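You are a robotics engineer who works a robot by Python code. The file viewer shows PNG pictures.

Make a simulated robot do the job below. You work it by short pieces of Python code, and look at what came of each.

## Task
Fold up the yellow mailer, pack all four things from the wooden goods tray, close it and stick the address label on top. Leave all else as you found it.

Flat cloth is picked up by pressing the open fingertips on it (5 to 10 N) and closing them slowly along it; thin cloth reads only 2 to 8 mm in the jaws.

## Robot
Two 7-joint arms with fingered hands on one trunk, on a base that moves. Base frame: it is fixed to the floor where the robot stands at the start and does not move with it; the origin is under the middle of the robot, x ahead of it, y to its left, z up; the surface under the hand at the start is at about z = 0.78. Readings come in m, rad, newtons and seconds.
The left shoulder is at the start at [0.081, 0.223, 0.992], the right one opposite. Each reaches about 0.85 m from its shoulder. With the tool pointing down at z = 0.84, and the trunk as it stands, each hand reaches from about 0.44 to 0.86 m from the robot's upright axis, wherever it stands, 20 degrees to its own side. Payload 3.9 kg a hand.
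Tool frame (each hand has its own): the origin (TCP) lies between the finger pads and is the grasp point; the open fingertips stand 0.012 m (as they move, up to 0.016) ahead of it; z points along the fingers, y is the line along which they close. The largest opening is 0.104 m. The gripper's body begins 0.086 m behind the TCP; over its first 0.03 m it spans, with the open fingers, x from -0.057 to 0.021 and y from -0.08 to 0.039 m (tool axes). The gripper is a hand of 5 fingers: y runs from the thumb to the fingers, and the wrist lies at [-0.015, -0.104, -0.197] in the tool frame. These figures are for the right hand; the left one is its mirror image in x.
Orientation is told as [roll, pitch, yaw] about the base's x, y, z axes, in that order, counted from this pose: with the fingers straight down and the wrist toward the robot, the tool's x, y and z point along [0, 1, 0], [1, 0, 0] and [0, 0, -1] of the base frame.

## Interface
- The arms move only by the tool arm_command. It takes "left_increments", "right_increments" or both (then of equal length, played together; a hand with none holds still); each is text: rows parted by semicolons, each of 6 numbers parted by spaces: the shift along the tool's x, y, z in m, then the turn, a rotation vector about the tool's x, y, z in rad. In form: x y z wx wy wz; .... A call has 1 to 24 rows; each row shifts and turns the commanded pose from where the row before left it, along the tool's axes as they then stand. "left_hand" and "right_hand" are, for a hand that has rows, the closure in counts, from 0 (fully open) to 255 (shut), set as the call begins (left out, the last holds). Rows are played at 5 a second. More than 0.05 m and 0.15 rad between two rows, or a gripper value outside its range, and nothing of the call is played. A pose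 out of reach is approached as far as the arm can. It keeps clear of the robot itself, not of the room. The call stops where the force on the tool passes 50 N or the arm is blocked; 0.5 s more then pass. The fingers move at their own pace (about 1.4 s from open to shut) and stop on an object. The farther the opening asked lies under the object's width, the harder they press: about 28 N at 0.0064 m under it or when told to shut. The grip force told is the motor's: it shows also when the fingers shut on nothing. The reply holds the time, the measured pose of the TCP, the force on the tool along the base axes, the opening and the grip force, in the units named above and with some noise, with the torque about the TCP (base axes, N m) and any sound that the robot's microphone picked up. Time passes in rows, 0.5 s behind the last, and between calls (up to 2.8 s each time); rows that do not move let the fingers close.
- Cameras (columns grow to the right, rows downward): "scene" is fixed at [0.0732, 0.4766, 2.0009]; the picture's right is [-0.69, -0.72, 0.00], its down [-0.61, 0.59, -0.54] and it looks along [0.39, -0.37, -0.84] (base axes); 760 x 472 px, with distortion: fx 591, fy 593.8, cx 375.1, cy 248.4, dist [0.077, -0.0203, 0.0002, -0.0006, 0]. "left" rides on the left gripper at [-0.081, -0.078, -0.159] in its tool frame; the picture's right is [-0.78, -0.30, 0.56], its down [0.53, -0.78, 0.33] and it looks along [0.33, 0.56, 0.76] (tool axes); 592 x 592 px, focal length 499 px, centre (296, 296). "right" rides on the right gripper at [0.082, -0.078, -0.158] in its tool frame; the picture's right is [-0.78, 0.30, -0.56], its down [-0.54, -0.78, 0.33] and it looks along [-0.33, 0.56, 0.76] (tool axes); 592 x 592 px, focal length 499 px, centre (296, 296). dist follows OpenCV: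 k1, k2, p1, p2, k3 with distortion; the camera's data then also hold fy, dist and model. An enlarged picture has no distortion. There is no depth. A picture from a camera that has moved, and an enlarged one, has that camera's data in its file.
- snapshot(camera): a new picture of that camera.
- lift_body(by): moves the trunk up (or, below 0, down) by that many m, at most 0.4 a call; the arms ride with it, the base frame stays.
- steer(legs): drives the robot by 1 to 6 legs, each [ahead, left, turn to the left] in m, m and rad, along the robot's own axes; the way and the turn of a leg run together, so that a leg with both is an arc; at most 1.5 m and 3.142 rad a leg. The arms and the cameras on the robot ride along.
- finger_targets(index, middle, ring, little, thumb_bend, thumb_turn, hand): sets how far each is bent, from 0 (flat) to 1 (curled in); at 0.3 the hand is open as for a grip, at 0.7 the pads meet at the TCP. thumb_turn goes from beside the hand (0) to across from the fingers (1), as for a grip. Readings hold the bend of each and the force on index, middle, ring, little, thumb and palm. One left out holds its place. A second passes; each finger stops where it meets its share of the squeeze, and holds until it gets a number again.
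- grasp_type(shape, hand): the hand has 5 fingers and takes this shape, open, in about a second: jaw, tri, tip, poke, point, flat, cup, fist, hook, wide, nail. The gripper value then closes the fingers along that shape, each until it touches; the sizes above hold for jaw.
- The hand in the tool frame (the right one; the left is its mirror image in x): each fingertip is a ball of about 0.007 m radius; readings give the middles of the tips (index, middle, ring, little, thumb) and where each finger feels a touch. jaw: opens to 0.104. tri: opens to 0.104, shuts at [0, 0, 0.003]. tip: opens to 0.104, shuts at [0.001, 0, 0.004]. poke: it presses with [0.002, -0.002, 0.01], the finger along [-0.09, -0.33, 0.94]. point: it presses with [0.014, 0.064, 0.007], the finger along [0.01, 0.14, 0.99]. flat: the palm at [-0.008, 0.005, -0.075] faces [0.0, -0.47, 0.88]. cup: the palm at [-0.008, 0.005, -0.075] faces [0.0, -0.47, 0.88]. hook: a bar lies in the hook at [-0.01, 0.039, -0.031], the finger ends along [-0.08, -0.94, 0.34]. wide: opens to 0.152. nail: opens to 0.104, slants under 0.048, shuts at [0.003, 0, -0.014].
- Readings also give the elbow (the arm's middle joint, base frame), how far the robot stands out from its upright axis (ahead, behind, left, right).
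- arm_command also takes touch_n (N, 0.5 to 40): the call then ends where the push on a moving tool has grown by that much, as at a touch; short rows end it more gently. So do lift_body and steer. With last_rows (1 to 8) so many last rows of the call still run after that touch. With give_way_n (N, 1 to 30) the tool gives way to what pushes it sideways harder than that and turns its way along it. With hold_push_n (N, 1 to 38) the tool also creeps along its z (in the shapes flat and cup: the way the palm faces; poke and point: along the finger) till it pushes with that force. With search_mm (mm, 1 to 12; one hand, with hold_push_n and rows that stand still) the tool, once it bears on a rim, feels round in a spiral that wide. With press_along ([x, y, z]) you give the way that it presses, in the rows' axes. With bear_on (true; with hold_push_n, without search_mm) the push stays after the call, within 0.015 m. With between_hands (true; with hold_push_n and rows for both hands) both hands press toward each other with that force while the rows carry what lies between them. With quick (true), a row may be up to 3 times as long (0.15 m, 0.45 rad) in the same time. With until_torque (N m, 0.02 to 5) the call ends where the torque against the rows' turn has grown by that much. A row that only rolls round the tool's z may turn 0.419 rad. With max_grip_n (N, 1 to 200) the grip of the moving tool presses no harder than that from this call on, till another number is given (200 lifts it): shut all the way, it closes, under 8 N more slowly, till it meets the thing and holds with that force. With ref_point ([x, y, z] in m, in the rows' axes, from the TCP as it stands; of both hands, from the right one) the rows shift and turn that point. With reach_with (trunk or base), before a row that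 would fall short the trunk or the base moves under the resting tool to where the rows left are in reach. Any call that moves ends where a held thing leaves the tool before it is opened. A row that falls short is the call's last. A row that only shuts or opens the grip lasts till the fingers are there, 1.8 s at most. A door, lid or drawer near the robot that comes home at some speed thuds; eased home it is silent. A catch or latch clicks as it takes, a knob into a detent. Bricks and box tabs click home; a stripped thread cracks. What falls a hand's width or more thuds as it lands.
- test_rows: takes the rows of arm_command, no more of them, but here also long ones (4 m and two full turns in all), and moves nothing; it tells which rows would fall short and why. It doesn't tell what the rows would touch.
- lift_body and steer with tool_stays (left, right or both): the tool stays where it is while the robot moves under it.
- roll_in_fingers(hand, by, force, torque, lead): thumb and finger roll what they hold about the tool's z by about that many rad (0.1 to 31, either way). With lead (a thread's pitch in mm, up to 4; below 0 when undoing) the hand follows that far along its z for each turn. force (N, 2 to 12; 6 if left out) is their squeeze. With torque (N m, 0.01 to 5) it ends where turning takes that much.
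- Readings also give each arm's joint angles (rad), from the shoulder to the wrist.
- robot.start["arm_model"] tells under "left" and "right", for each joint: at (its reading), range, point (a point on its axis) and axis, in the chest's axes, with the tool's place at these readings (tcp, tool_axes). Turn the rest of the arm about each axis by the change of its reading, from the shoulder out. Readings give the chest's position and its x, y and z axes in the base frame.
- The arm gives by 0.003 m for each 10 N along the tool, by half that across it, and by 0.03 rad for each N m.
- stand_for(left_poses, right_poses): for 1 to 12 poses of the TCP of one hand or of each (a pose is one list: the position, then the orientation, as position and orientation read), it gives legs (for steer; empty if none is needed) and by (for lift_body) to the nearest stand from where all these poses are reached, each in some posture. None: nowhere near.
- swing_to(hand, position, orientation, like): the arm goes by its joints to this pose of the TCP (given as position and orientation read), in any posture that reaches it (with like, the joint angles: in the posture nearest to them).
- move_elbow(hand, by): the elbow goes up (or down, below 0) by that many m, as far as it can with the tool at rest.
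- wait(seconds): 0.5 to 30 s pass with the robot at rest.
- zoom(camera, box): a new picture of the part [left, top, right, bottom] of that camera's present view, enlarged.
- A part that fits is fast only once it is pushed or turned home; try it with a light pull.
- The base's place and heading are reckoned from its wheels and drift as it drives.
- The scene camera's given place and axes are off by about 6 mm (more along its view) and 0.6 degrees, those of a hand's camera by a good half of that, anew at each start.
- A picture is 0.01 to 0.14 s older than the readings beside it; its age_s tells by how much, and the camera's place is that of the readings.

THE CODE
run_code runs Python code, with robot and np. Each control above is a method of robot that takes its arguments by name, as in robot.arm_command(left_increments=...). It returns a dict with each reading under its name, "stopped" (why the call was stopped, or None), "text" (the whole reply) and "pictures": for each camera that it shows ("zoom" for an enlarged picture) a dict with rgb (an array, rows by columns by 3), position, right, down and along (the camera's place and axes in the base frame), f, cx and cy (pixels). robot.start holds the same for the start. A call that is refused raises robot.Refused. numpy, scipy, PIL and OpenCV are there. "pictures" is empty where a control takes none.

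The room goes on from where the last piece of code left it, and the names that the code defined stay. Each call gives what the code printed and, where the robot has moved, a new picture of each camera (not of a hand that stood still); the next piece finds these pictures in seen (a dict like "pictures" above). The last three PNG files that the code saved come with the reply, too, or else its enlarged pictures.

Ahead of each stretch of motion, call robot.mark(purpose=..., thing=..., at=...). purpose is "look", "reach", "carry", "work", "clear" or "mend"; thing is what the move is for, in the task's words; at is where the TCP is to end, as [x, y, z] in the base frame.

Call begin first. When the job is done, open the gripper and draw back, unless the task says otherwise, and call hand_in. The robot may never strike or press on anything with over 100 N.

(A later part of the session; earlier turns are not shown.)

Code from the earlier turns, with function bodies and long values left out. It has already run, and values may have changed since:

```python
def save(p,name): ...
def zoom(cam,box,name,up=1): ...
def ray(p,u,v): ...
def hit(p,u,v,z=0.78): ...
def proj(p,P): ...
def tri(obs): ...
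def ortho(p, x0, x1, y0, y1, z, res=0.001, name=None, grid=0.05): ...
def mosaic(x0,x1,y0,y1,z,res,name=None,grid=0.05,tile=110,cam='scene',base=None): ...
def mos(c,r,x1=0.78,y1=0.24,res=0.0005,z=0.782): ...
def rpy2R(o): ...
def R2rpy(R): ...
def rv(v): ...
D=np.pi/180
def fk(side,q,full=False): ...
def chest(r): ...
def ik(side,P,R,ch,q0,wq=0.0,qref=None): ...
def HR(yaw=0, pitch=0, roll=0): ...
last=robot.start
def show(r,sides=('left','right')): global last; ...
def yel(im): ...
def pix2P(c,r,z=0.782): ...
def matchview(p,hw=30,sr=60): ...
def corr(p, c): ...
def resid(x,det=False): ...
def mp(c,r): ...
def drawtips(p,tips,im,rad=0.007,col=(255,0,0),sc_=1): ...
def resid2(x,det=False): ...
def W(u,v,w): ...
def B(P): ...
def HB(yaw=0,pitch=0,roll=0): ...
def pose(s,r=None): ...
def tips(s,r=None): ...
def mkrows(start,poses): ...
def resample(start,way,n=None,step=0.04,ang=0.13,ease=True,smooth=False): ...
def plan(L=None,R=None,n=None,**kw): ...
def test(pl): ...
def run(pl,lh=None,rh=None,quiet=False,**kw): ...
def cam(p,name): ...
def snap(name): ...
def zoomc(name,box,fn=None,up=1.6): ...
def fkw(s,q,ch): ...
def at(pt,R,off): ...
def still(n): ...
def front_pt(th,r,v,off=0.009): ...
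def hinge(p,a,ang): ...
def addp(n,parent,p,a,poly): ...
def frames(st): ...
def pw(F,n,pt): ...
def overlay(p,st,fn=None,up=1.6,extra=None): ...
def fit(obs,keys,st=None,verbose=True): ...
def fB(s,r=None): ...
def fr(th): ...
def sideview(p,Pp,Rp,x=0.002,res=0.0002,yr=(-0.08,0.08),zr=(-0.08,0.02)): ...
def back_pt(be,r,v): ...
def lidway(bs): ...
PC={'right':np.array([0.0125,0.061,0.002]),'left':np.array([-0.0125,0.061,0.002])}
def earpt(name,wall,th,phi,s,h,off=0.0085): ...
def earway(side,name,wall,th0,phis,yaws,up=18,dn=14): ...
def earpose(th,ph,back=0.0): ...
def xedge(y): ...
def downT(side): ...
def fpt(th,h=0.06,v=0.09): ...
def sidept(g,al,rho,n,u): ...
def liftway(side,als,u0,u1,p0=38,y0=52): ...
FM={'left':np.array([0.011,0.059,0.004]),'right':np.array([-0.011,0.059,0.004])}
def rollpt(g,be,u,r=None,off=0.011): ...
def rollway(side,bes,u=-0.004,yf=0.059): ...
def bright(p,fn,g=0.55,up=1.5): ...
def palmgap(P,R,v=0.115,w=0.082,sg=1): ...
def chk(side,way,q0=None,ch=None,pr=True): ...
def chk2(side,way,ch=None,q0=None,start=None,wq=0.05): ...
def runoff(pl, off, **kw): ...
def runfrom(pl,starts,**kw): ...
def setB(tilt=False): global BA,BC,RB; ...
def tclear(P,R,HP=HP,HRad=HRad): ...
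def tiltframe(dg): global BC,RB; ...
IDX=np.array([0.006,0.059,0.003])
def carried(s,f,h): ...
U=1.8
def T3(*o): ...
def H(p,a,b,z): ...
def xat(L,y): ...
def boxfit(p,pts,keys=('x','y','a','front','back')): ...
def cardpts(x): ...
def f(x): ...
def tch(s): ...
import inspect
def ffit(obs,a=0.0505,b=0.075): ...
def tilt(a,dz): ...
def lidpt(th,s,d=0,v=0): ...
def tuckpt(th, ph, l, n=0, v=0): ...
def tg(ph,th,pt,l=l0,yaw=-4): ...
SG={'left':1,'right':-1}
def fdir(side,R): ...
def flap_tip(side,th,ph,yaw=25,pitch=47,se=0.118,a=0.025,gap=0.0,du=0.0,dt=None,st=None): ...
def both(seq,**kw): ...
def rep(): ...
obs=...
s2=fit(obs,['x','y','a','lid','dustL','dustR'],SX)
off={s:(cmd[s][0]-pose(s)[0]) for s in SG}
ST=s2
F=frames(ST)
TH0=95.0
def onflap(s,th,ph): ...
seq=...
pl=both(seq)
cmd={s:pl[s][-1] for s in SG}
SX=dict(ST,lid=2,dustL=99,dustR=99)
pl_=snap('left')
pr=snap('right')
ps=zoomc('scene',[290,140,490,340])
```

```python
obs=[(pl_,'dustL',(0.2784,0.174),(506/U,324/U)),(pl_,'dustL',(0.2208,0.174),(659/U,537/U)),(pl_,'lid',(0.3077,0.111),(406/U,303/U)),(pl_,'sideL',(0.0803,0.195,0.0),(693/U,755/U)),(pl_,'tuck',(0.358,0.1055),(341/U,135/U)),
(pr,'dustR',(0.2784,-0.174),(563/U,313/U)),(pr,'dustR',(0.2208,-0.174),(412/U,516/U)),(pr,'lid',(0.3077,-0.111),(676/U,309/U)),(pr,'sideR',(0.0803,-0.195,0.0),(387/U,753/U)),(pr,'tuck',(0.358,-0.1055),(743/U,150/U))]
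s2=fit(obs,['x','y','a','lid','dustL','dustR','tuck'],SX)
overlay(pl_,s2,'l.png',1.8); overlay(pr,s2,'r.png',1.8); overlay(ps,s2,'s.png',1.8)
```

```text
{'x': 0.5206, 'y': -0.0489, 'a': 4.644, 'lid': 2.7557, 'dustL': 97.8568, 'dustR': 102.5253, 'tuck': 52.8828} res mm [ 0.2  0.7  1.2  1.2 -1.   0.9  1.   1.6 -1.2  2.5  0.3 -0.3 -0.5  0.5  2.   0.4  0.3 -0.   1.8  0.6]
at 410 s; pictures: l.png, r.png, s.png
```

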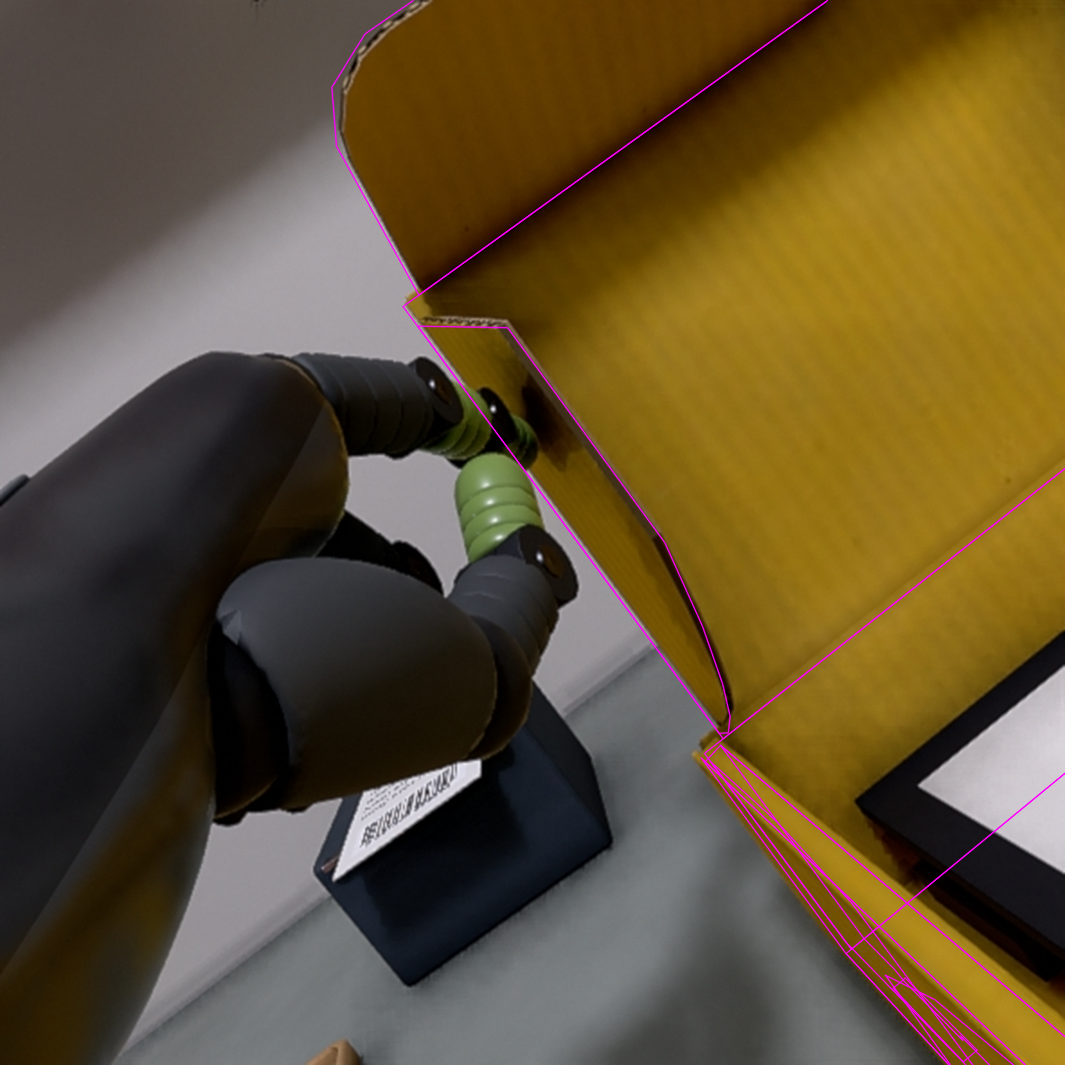

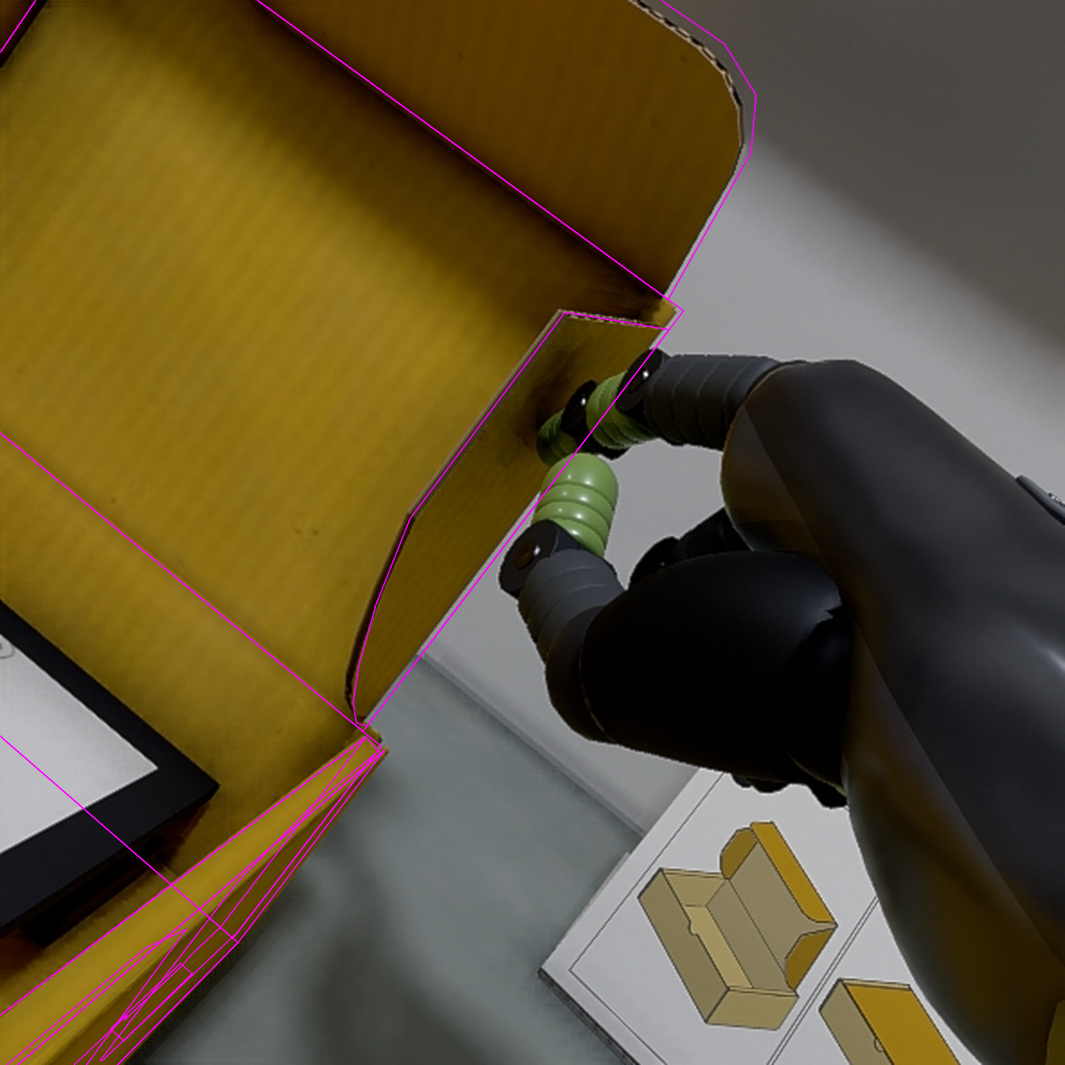

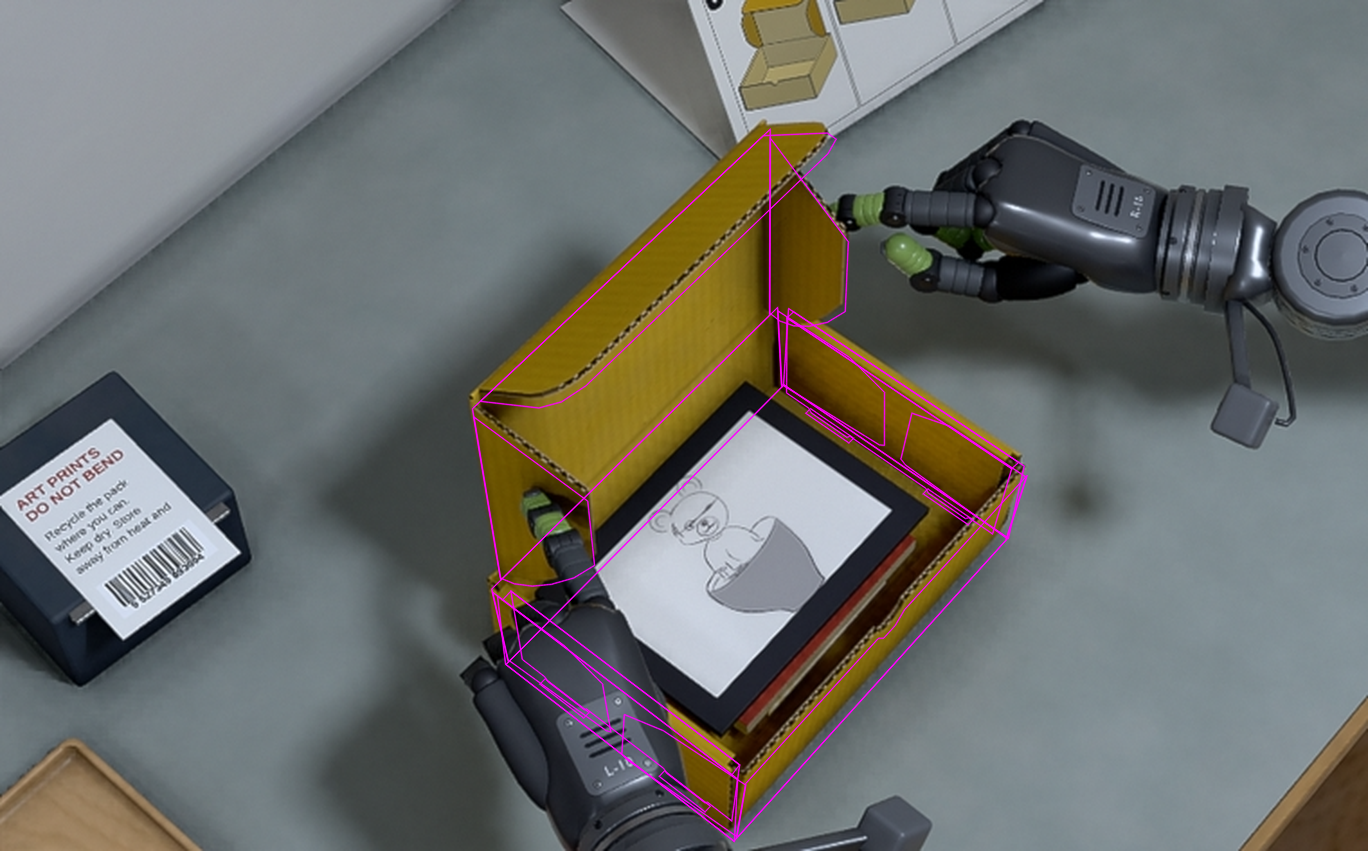

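```python
ST=s2; setB(); F=frames(ST); HG=B(pw(F,'back',(0.153,0))); TH0=180-ST['back']-ST['lid']
cur={s:onflap(s,TH0,ST['dustL'] if s=='left' else ST['dustR']) for s in SG}; print(TH0,cur)
tipc={s:B(cmd[s][0]+cmd[s][1]@PC[s]) for s in SG}; print(tipc)
def swing(s,dth,dr=0.0,dv=0.0,pitch=47,dz=0.0):
    rel=tipc[s]-HG; rel[1]=0; r_=np.linalg.norm(rel); a=np.arctan2(rel[2],-rel[0])-dth*D
    tip=np.array([HG[0]-(r_+dr)*np.cos(a),tipc[s][1]+SG[s]*dv,HG[2]+(r_+dr)*np.sin(a)+dz])
    return at(tip,HB(-SG[s]*25,pitch,0),PC[s])
robot.mark(purpose='work',thing='lid of the yellow mailer',at=[float(x) for x in swing('left',62)[0]])
seq=[(2,-0.0015,-0.0003,47),(6,-0.0022,-0.0006,46.5),(11,-0.0025,-0.0009,45.5),(16,-0.0025,-0.0012,44.5),(22,-0.0025,-0.0015,43),(28,-0.0025,-0.0018,42),(32,-0.0025,-0.002,41)]
pl={s:[swing(s,*q) for q in seq] for s in SG}
r=runfrom(pl,cmd); rep(); cmd={s:pl[s][-1] for s in SG}
SX=dict(ST,lid=ST['lid']+32)
pl_=snap('left'); overlay(pl_,SX,'l.png',1.8)
pr=snap('right'); overlay(pr,SX,'r.png',1.8)
ps=zoomc('scene',[290,140,490,340]); overlay(ps,SX,'s.png',1.8)
```

```text
92.24434388158521 {'left': array([0.1043, 0.0344, 0.0104]), 'right': array([0.1035, 0.0311, 0.0074])}
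{'left': array([0.055 , 0.113 , 0.1801]), 'right': array([ 0.0585, -0.1093,  0.1801])}
  >> left joints allow a turn about the tool's z of : [5.76, -1.92]
  >> right joints allow a turn about the tool's z of : [0.349, -3.491]
left t=412.8 P [0.4781 0.0925 0.8849] rpy [ -0.2 -40.8 -20.1] F [-0.1, 0.5, -0.3] w 0.0 ff [0.0, 0.1, 0.0, 0.1, 0.0, 0.0]
right t=412.8 P [ 0.5036 -0.1902  0.886 ] rpy [ -0.1 -41.4  29.5] F [0.1, 0.7, 0.8] w 0.0 ff [0.0, 0.1, 0.0, 0.0, 0.1, 0.0]
   left B [-0.0309  0.1443  0.1059] err mm [ 1.2 -0.1  2.2] deg 0.3 q [ 1.78  0.71 -1.98  2.11 -0.12 -0.99  1.84]
   right B [-0.0284 -0.1395  0.107 ] err mm [0.6 1.  1.2] deg 0.4 q [ 1.75  1.23 -1.93  1.98  2.7   0.3  -1.18]
left tipB [0.0058 0.1117 0.1461] F [-0.1  0.5 -0.3] ff [0.0, 0.1, 0.0, 0.1, 0.0, 0.0] None [-0.0143, 0.0619, 0.0003]
right tipB [ 0.0089 -0.1065  0.1484] F [0.2 0.7 0.8] ff [0.0, 0.1, 0.0, 0.0, 0.1, 0.0] None [0.0143, 0.0632, 0.0004]
at 413 s; pictures: scene, right, left, l.png, r.png, s.png
```

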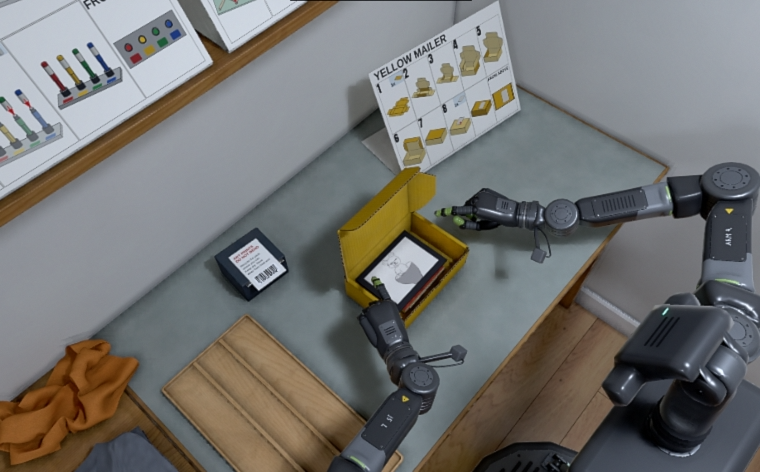

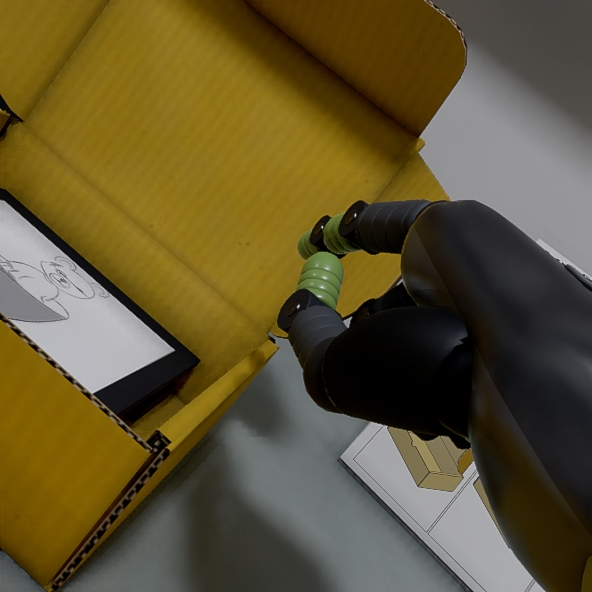

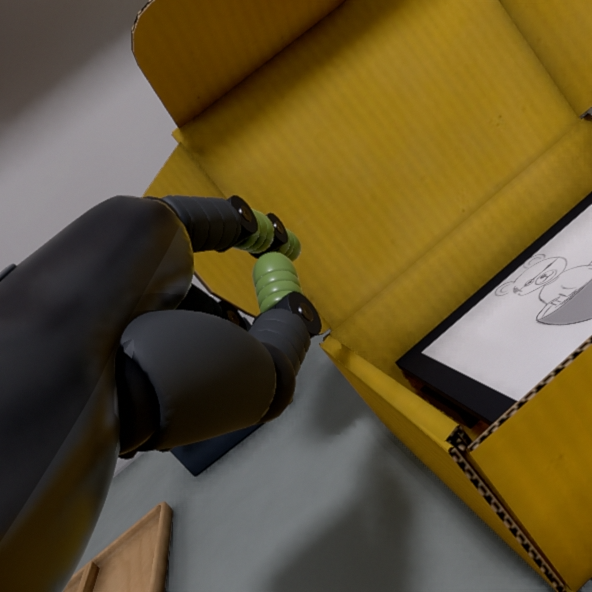

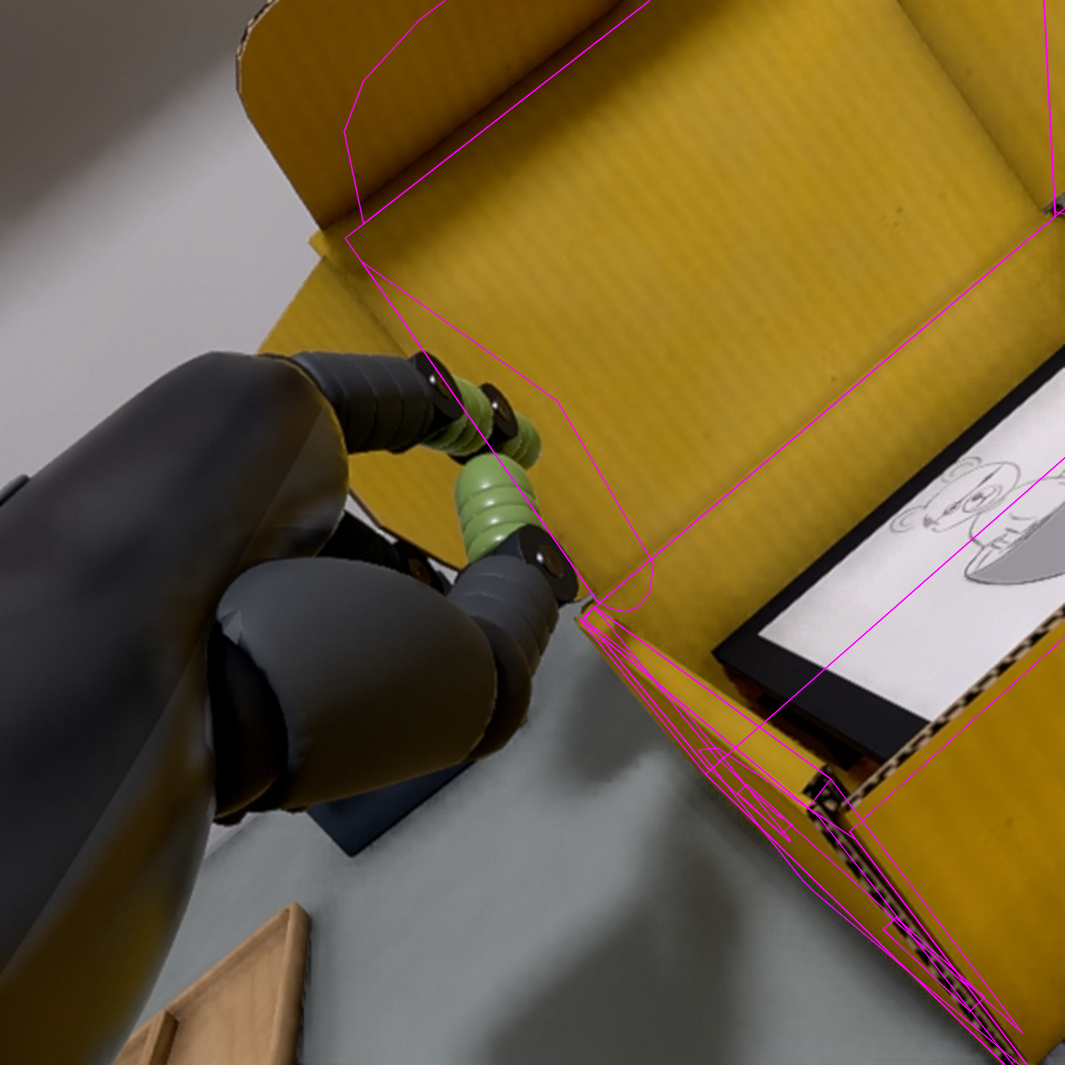

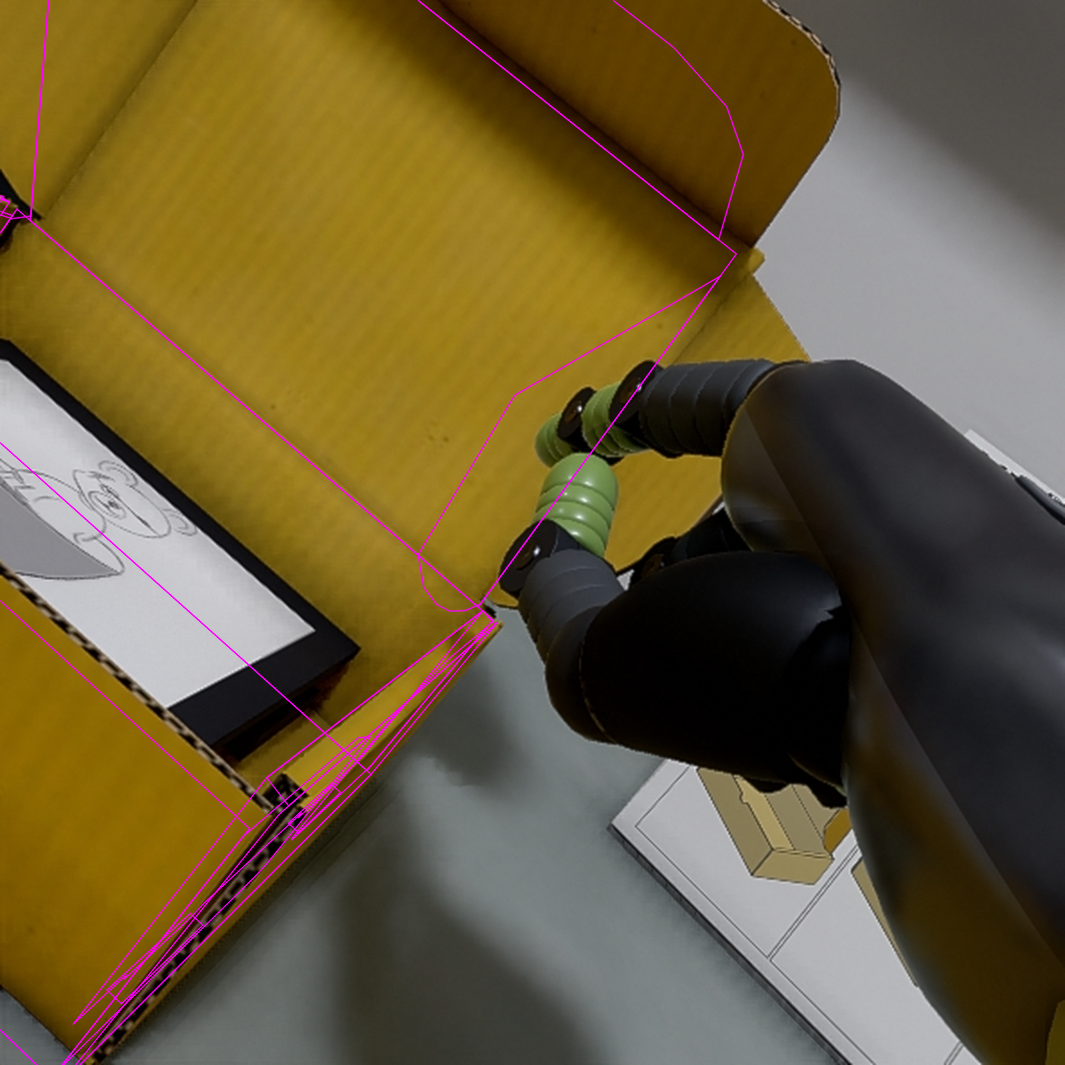

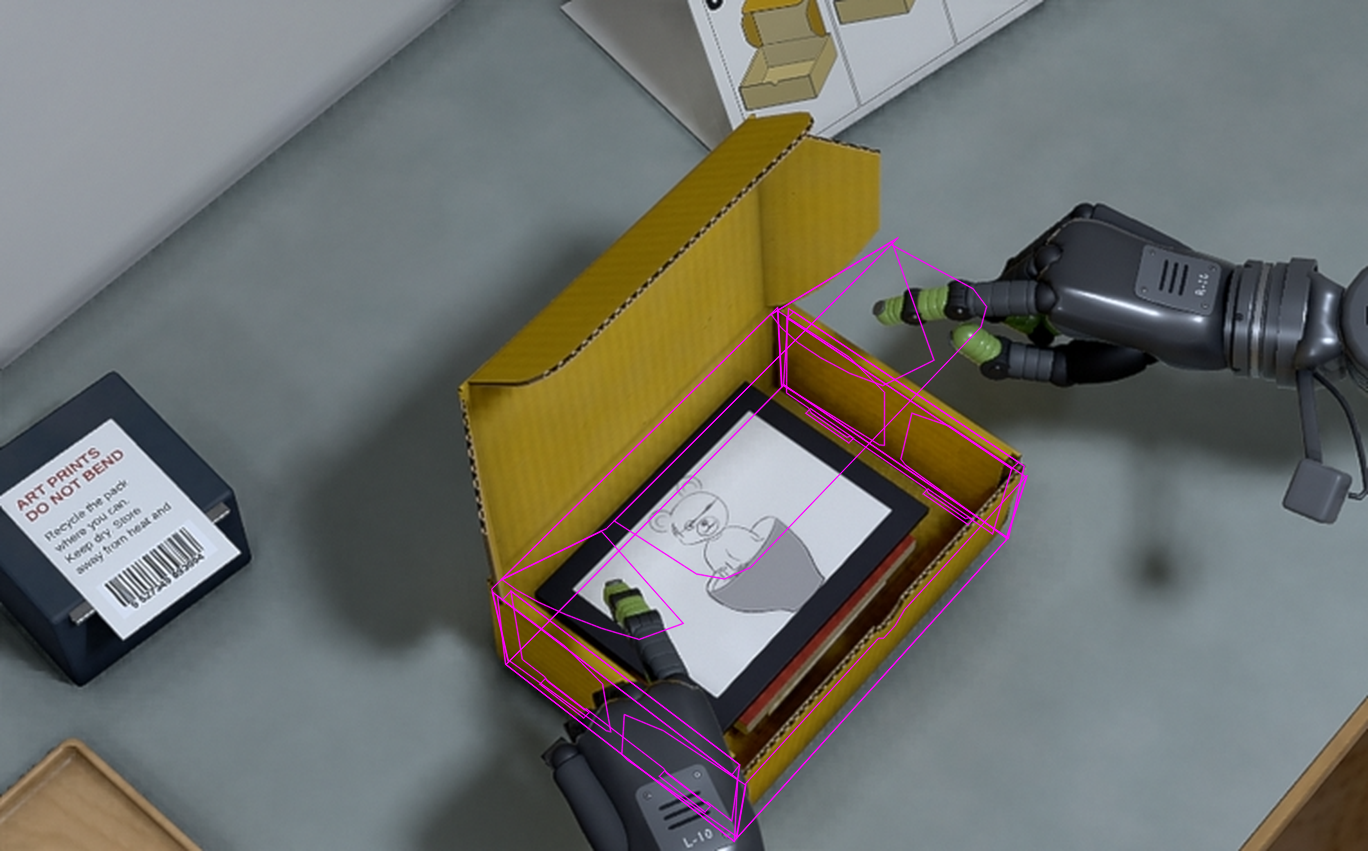

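```python
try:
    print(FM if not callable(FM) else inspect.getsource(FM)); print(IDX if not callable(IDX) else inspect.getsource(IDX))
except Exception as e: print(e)
pz=zoomc('scene',[405,175,505,245],'z1.png',1.8)
pz2=zoomc('right',[250,170,490,450],'z2.png',1.8); bright(pz2,'z2.png',0.5,1.8)
print(pz['rgb'].shape,pz2['rgb'].shape)
print(proj(pz,tips('right'))*1.8); print(proj(pz2,tips('right'))*1.8)
print(last['right_fingertips'],last['left_fingertips'])
```

```text
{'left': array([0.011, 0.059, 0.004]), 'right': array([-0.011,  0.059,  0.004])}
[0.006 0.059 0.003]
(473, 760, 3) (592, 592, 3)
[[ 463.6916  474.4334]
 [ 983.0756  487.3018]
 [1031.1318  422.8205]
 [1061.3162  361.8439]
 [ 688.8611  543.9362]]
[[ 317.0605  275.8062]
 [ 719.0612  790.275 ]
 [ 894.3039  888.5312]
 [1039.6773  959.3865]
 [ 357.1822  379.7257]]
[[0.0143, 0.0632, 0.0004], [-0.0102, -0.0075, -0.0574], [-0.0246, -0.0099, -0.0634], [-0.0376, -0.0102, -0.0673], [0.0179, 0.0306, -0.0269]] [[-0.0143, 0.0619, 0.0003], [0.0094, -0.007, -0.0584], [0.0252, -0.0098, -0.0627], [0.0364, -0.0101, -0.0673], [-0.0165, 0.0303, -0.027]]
at 413 s; pictures: z1.png, z2.png
```

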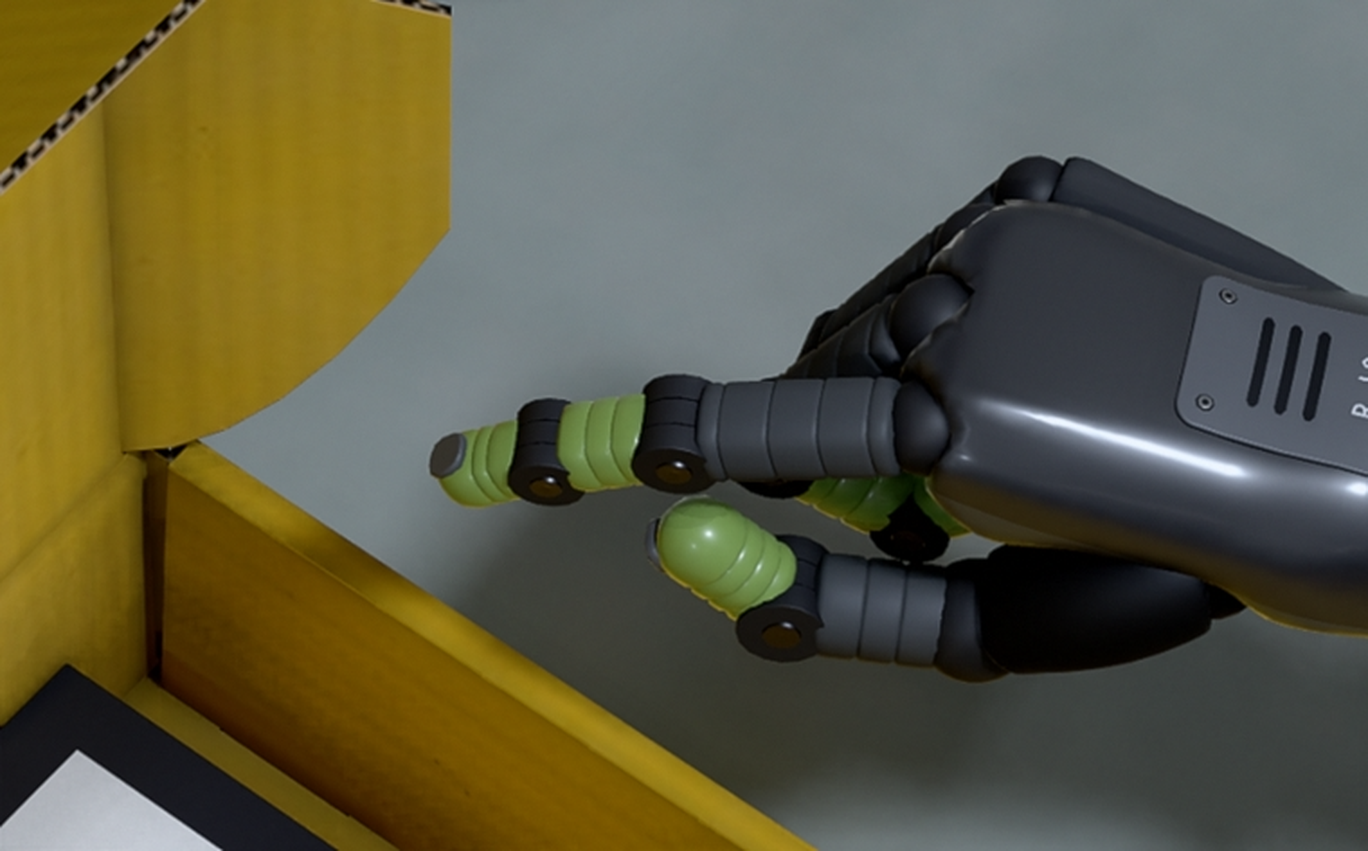

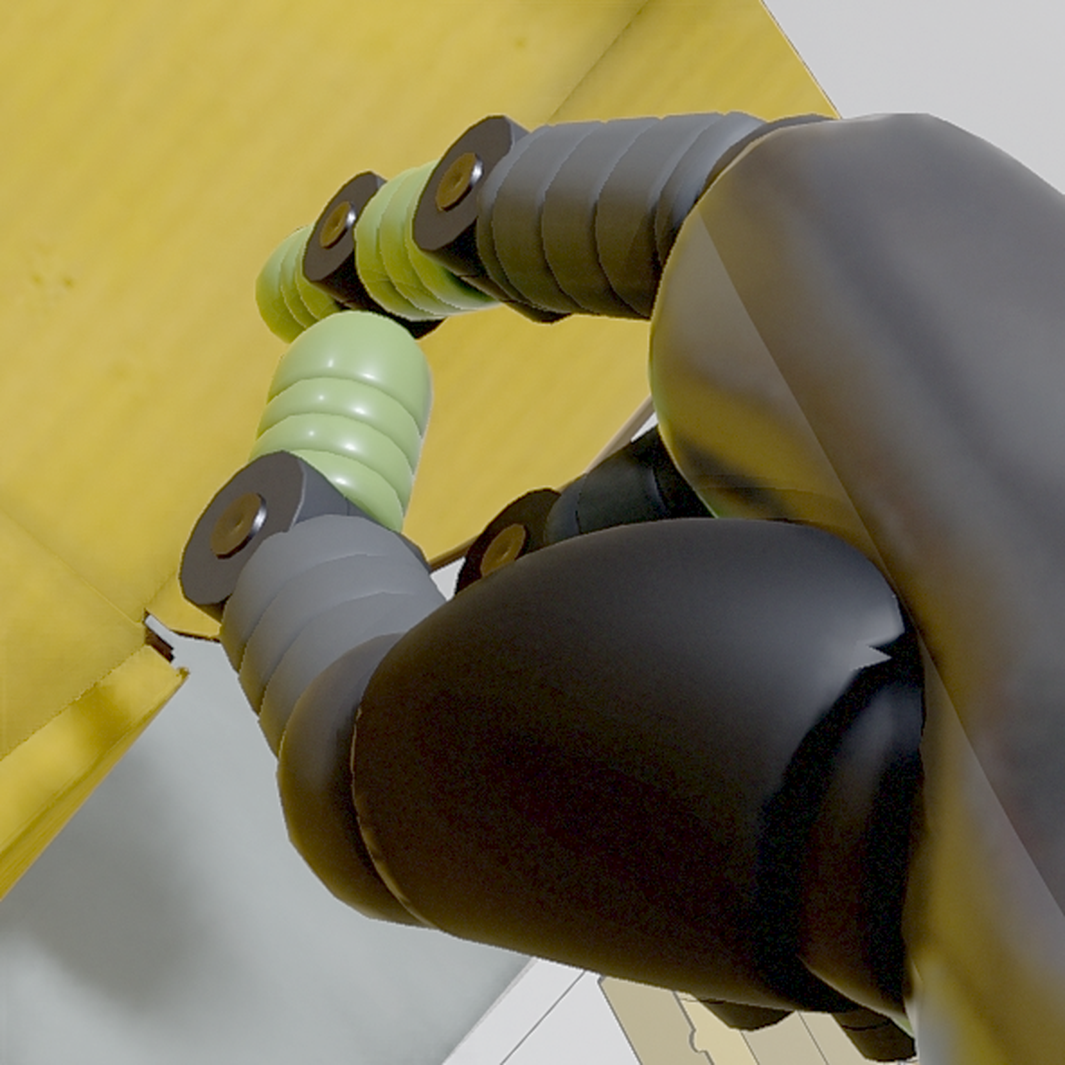

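```python
P,R=pose('right')
for nm,(a,b) in {'DIPcap':((546,487),(338,224)),'PIPcap':((673,474),(459,182)),'IPcap':((782,636),(238,524)),'thMCP':((975,622),(385,780)),'thtip':((702,540),(355,385)),'itip':((470,472),(310,283)),'iMCP':((915,428),(760,215))}.items():
    X,res=tri([(pz,(a[0]-9)/1.8,(a[1]+3)/1.8),(pz2,b[0]/1.8,b[1]/1.8)]); print(nm,((X-P)@R).round(4),np.round(res,4))
obs=[(pl_,'lid',(0.3077,0.111),(309/U,238/U)),(pl_,'sideL',(0.0803,0.195,0.0),(577/U,619/U)),(pl_,'tuck',(0.358,0.1055),(238/U,90/U)),(pl_,'lid',(0.155,-0.111),(1045/U,211/U)),(pl_,'sideL',(-0.0803,0.195,0.0),(806/U,812/U)),(pl_,'dustL',(0.2208,0.174),(381/U,530/U)),
(pr,'lid',(0.3077,-0.111),(764/U,258/U)),(pr,'sideR',(0.0803,-0.195,0.0),(502/U,627/U)),(pr,'tuck',(0.358,-0.1055),(838/U,115/U)),(pr,'lid',(0.155,0.111),(41/U,218/U)),(pr,'sideR',(-0.0803,-0.195,0.0),(307/U,813/U)),
(ps,'dustR',(0.2784,-0.174),(883/1.8,155/1.8)),(ps,'dustR',(0.2208,-0.174),(882/1.8,233/1.8))]
s2=fit(obs,['x','y','a','lid','dustL','dustR','tuck'],dict(ST,lid=0,dustL=42,dustR=42))
overlay(pl_,s2,'l.png',1.8); overlay(pr,s2,'r.png',1.8); overlay(ps,s2,'s.png',1.8)
```

```text
DIPcap [ 0.0203  0.0578 -0.0148] [0.0004 0.0004]
PIPcap [ 0.0203  0.0493 -0.0387] [0.0003 0.0003]
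IPcap [ 0.0246  0.0075 -0.0283] [0.0002 0.0002]
thMCP [ 0.0131 -0.0179 -0.049 ] [0.0016 0.0016]
thtip [ 0.0177  0.03   -0.0271] [0.0003 0.0003]
itip [0.014  0.0629 0.0016] [0.0002 0.0002]
iMCP [ 0.0113  0.0293 -0.0755] [0.0015 0.0015]
{'x': 0.5238, 'y': -0.0496, 'a': 4.9118, 'lid': 1.5917, 'dustL': 50.5143, 'dustR': 51.1171, 'tuck': 49.3761} res mm [-0.7  1.2 -0.6 -0.2 -1.3  2.4  0.2  0.7  0.7 -0.3  1.   1.4  2.3 -0.3  0.7 -1.1  2.5  1.8 -0.7  0.2 -1.1  0.5  0.4  1.5 -0.4 -1.5]
at 413 s; pictures: l.png, r.png, s.png
```

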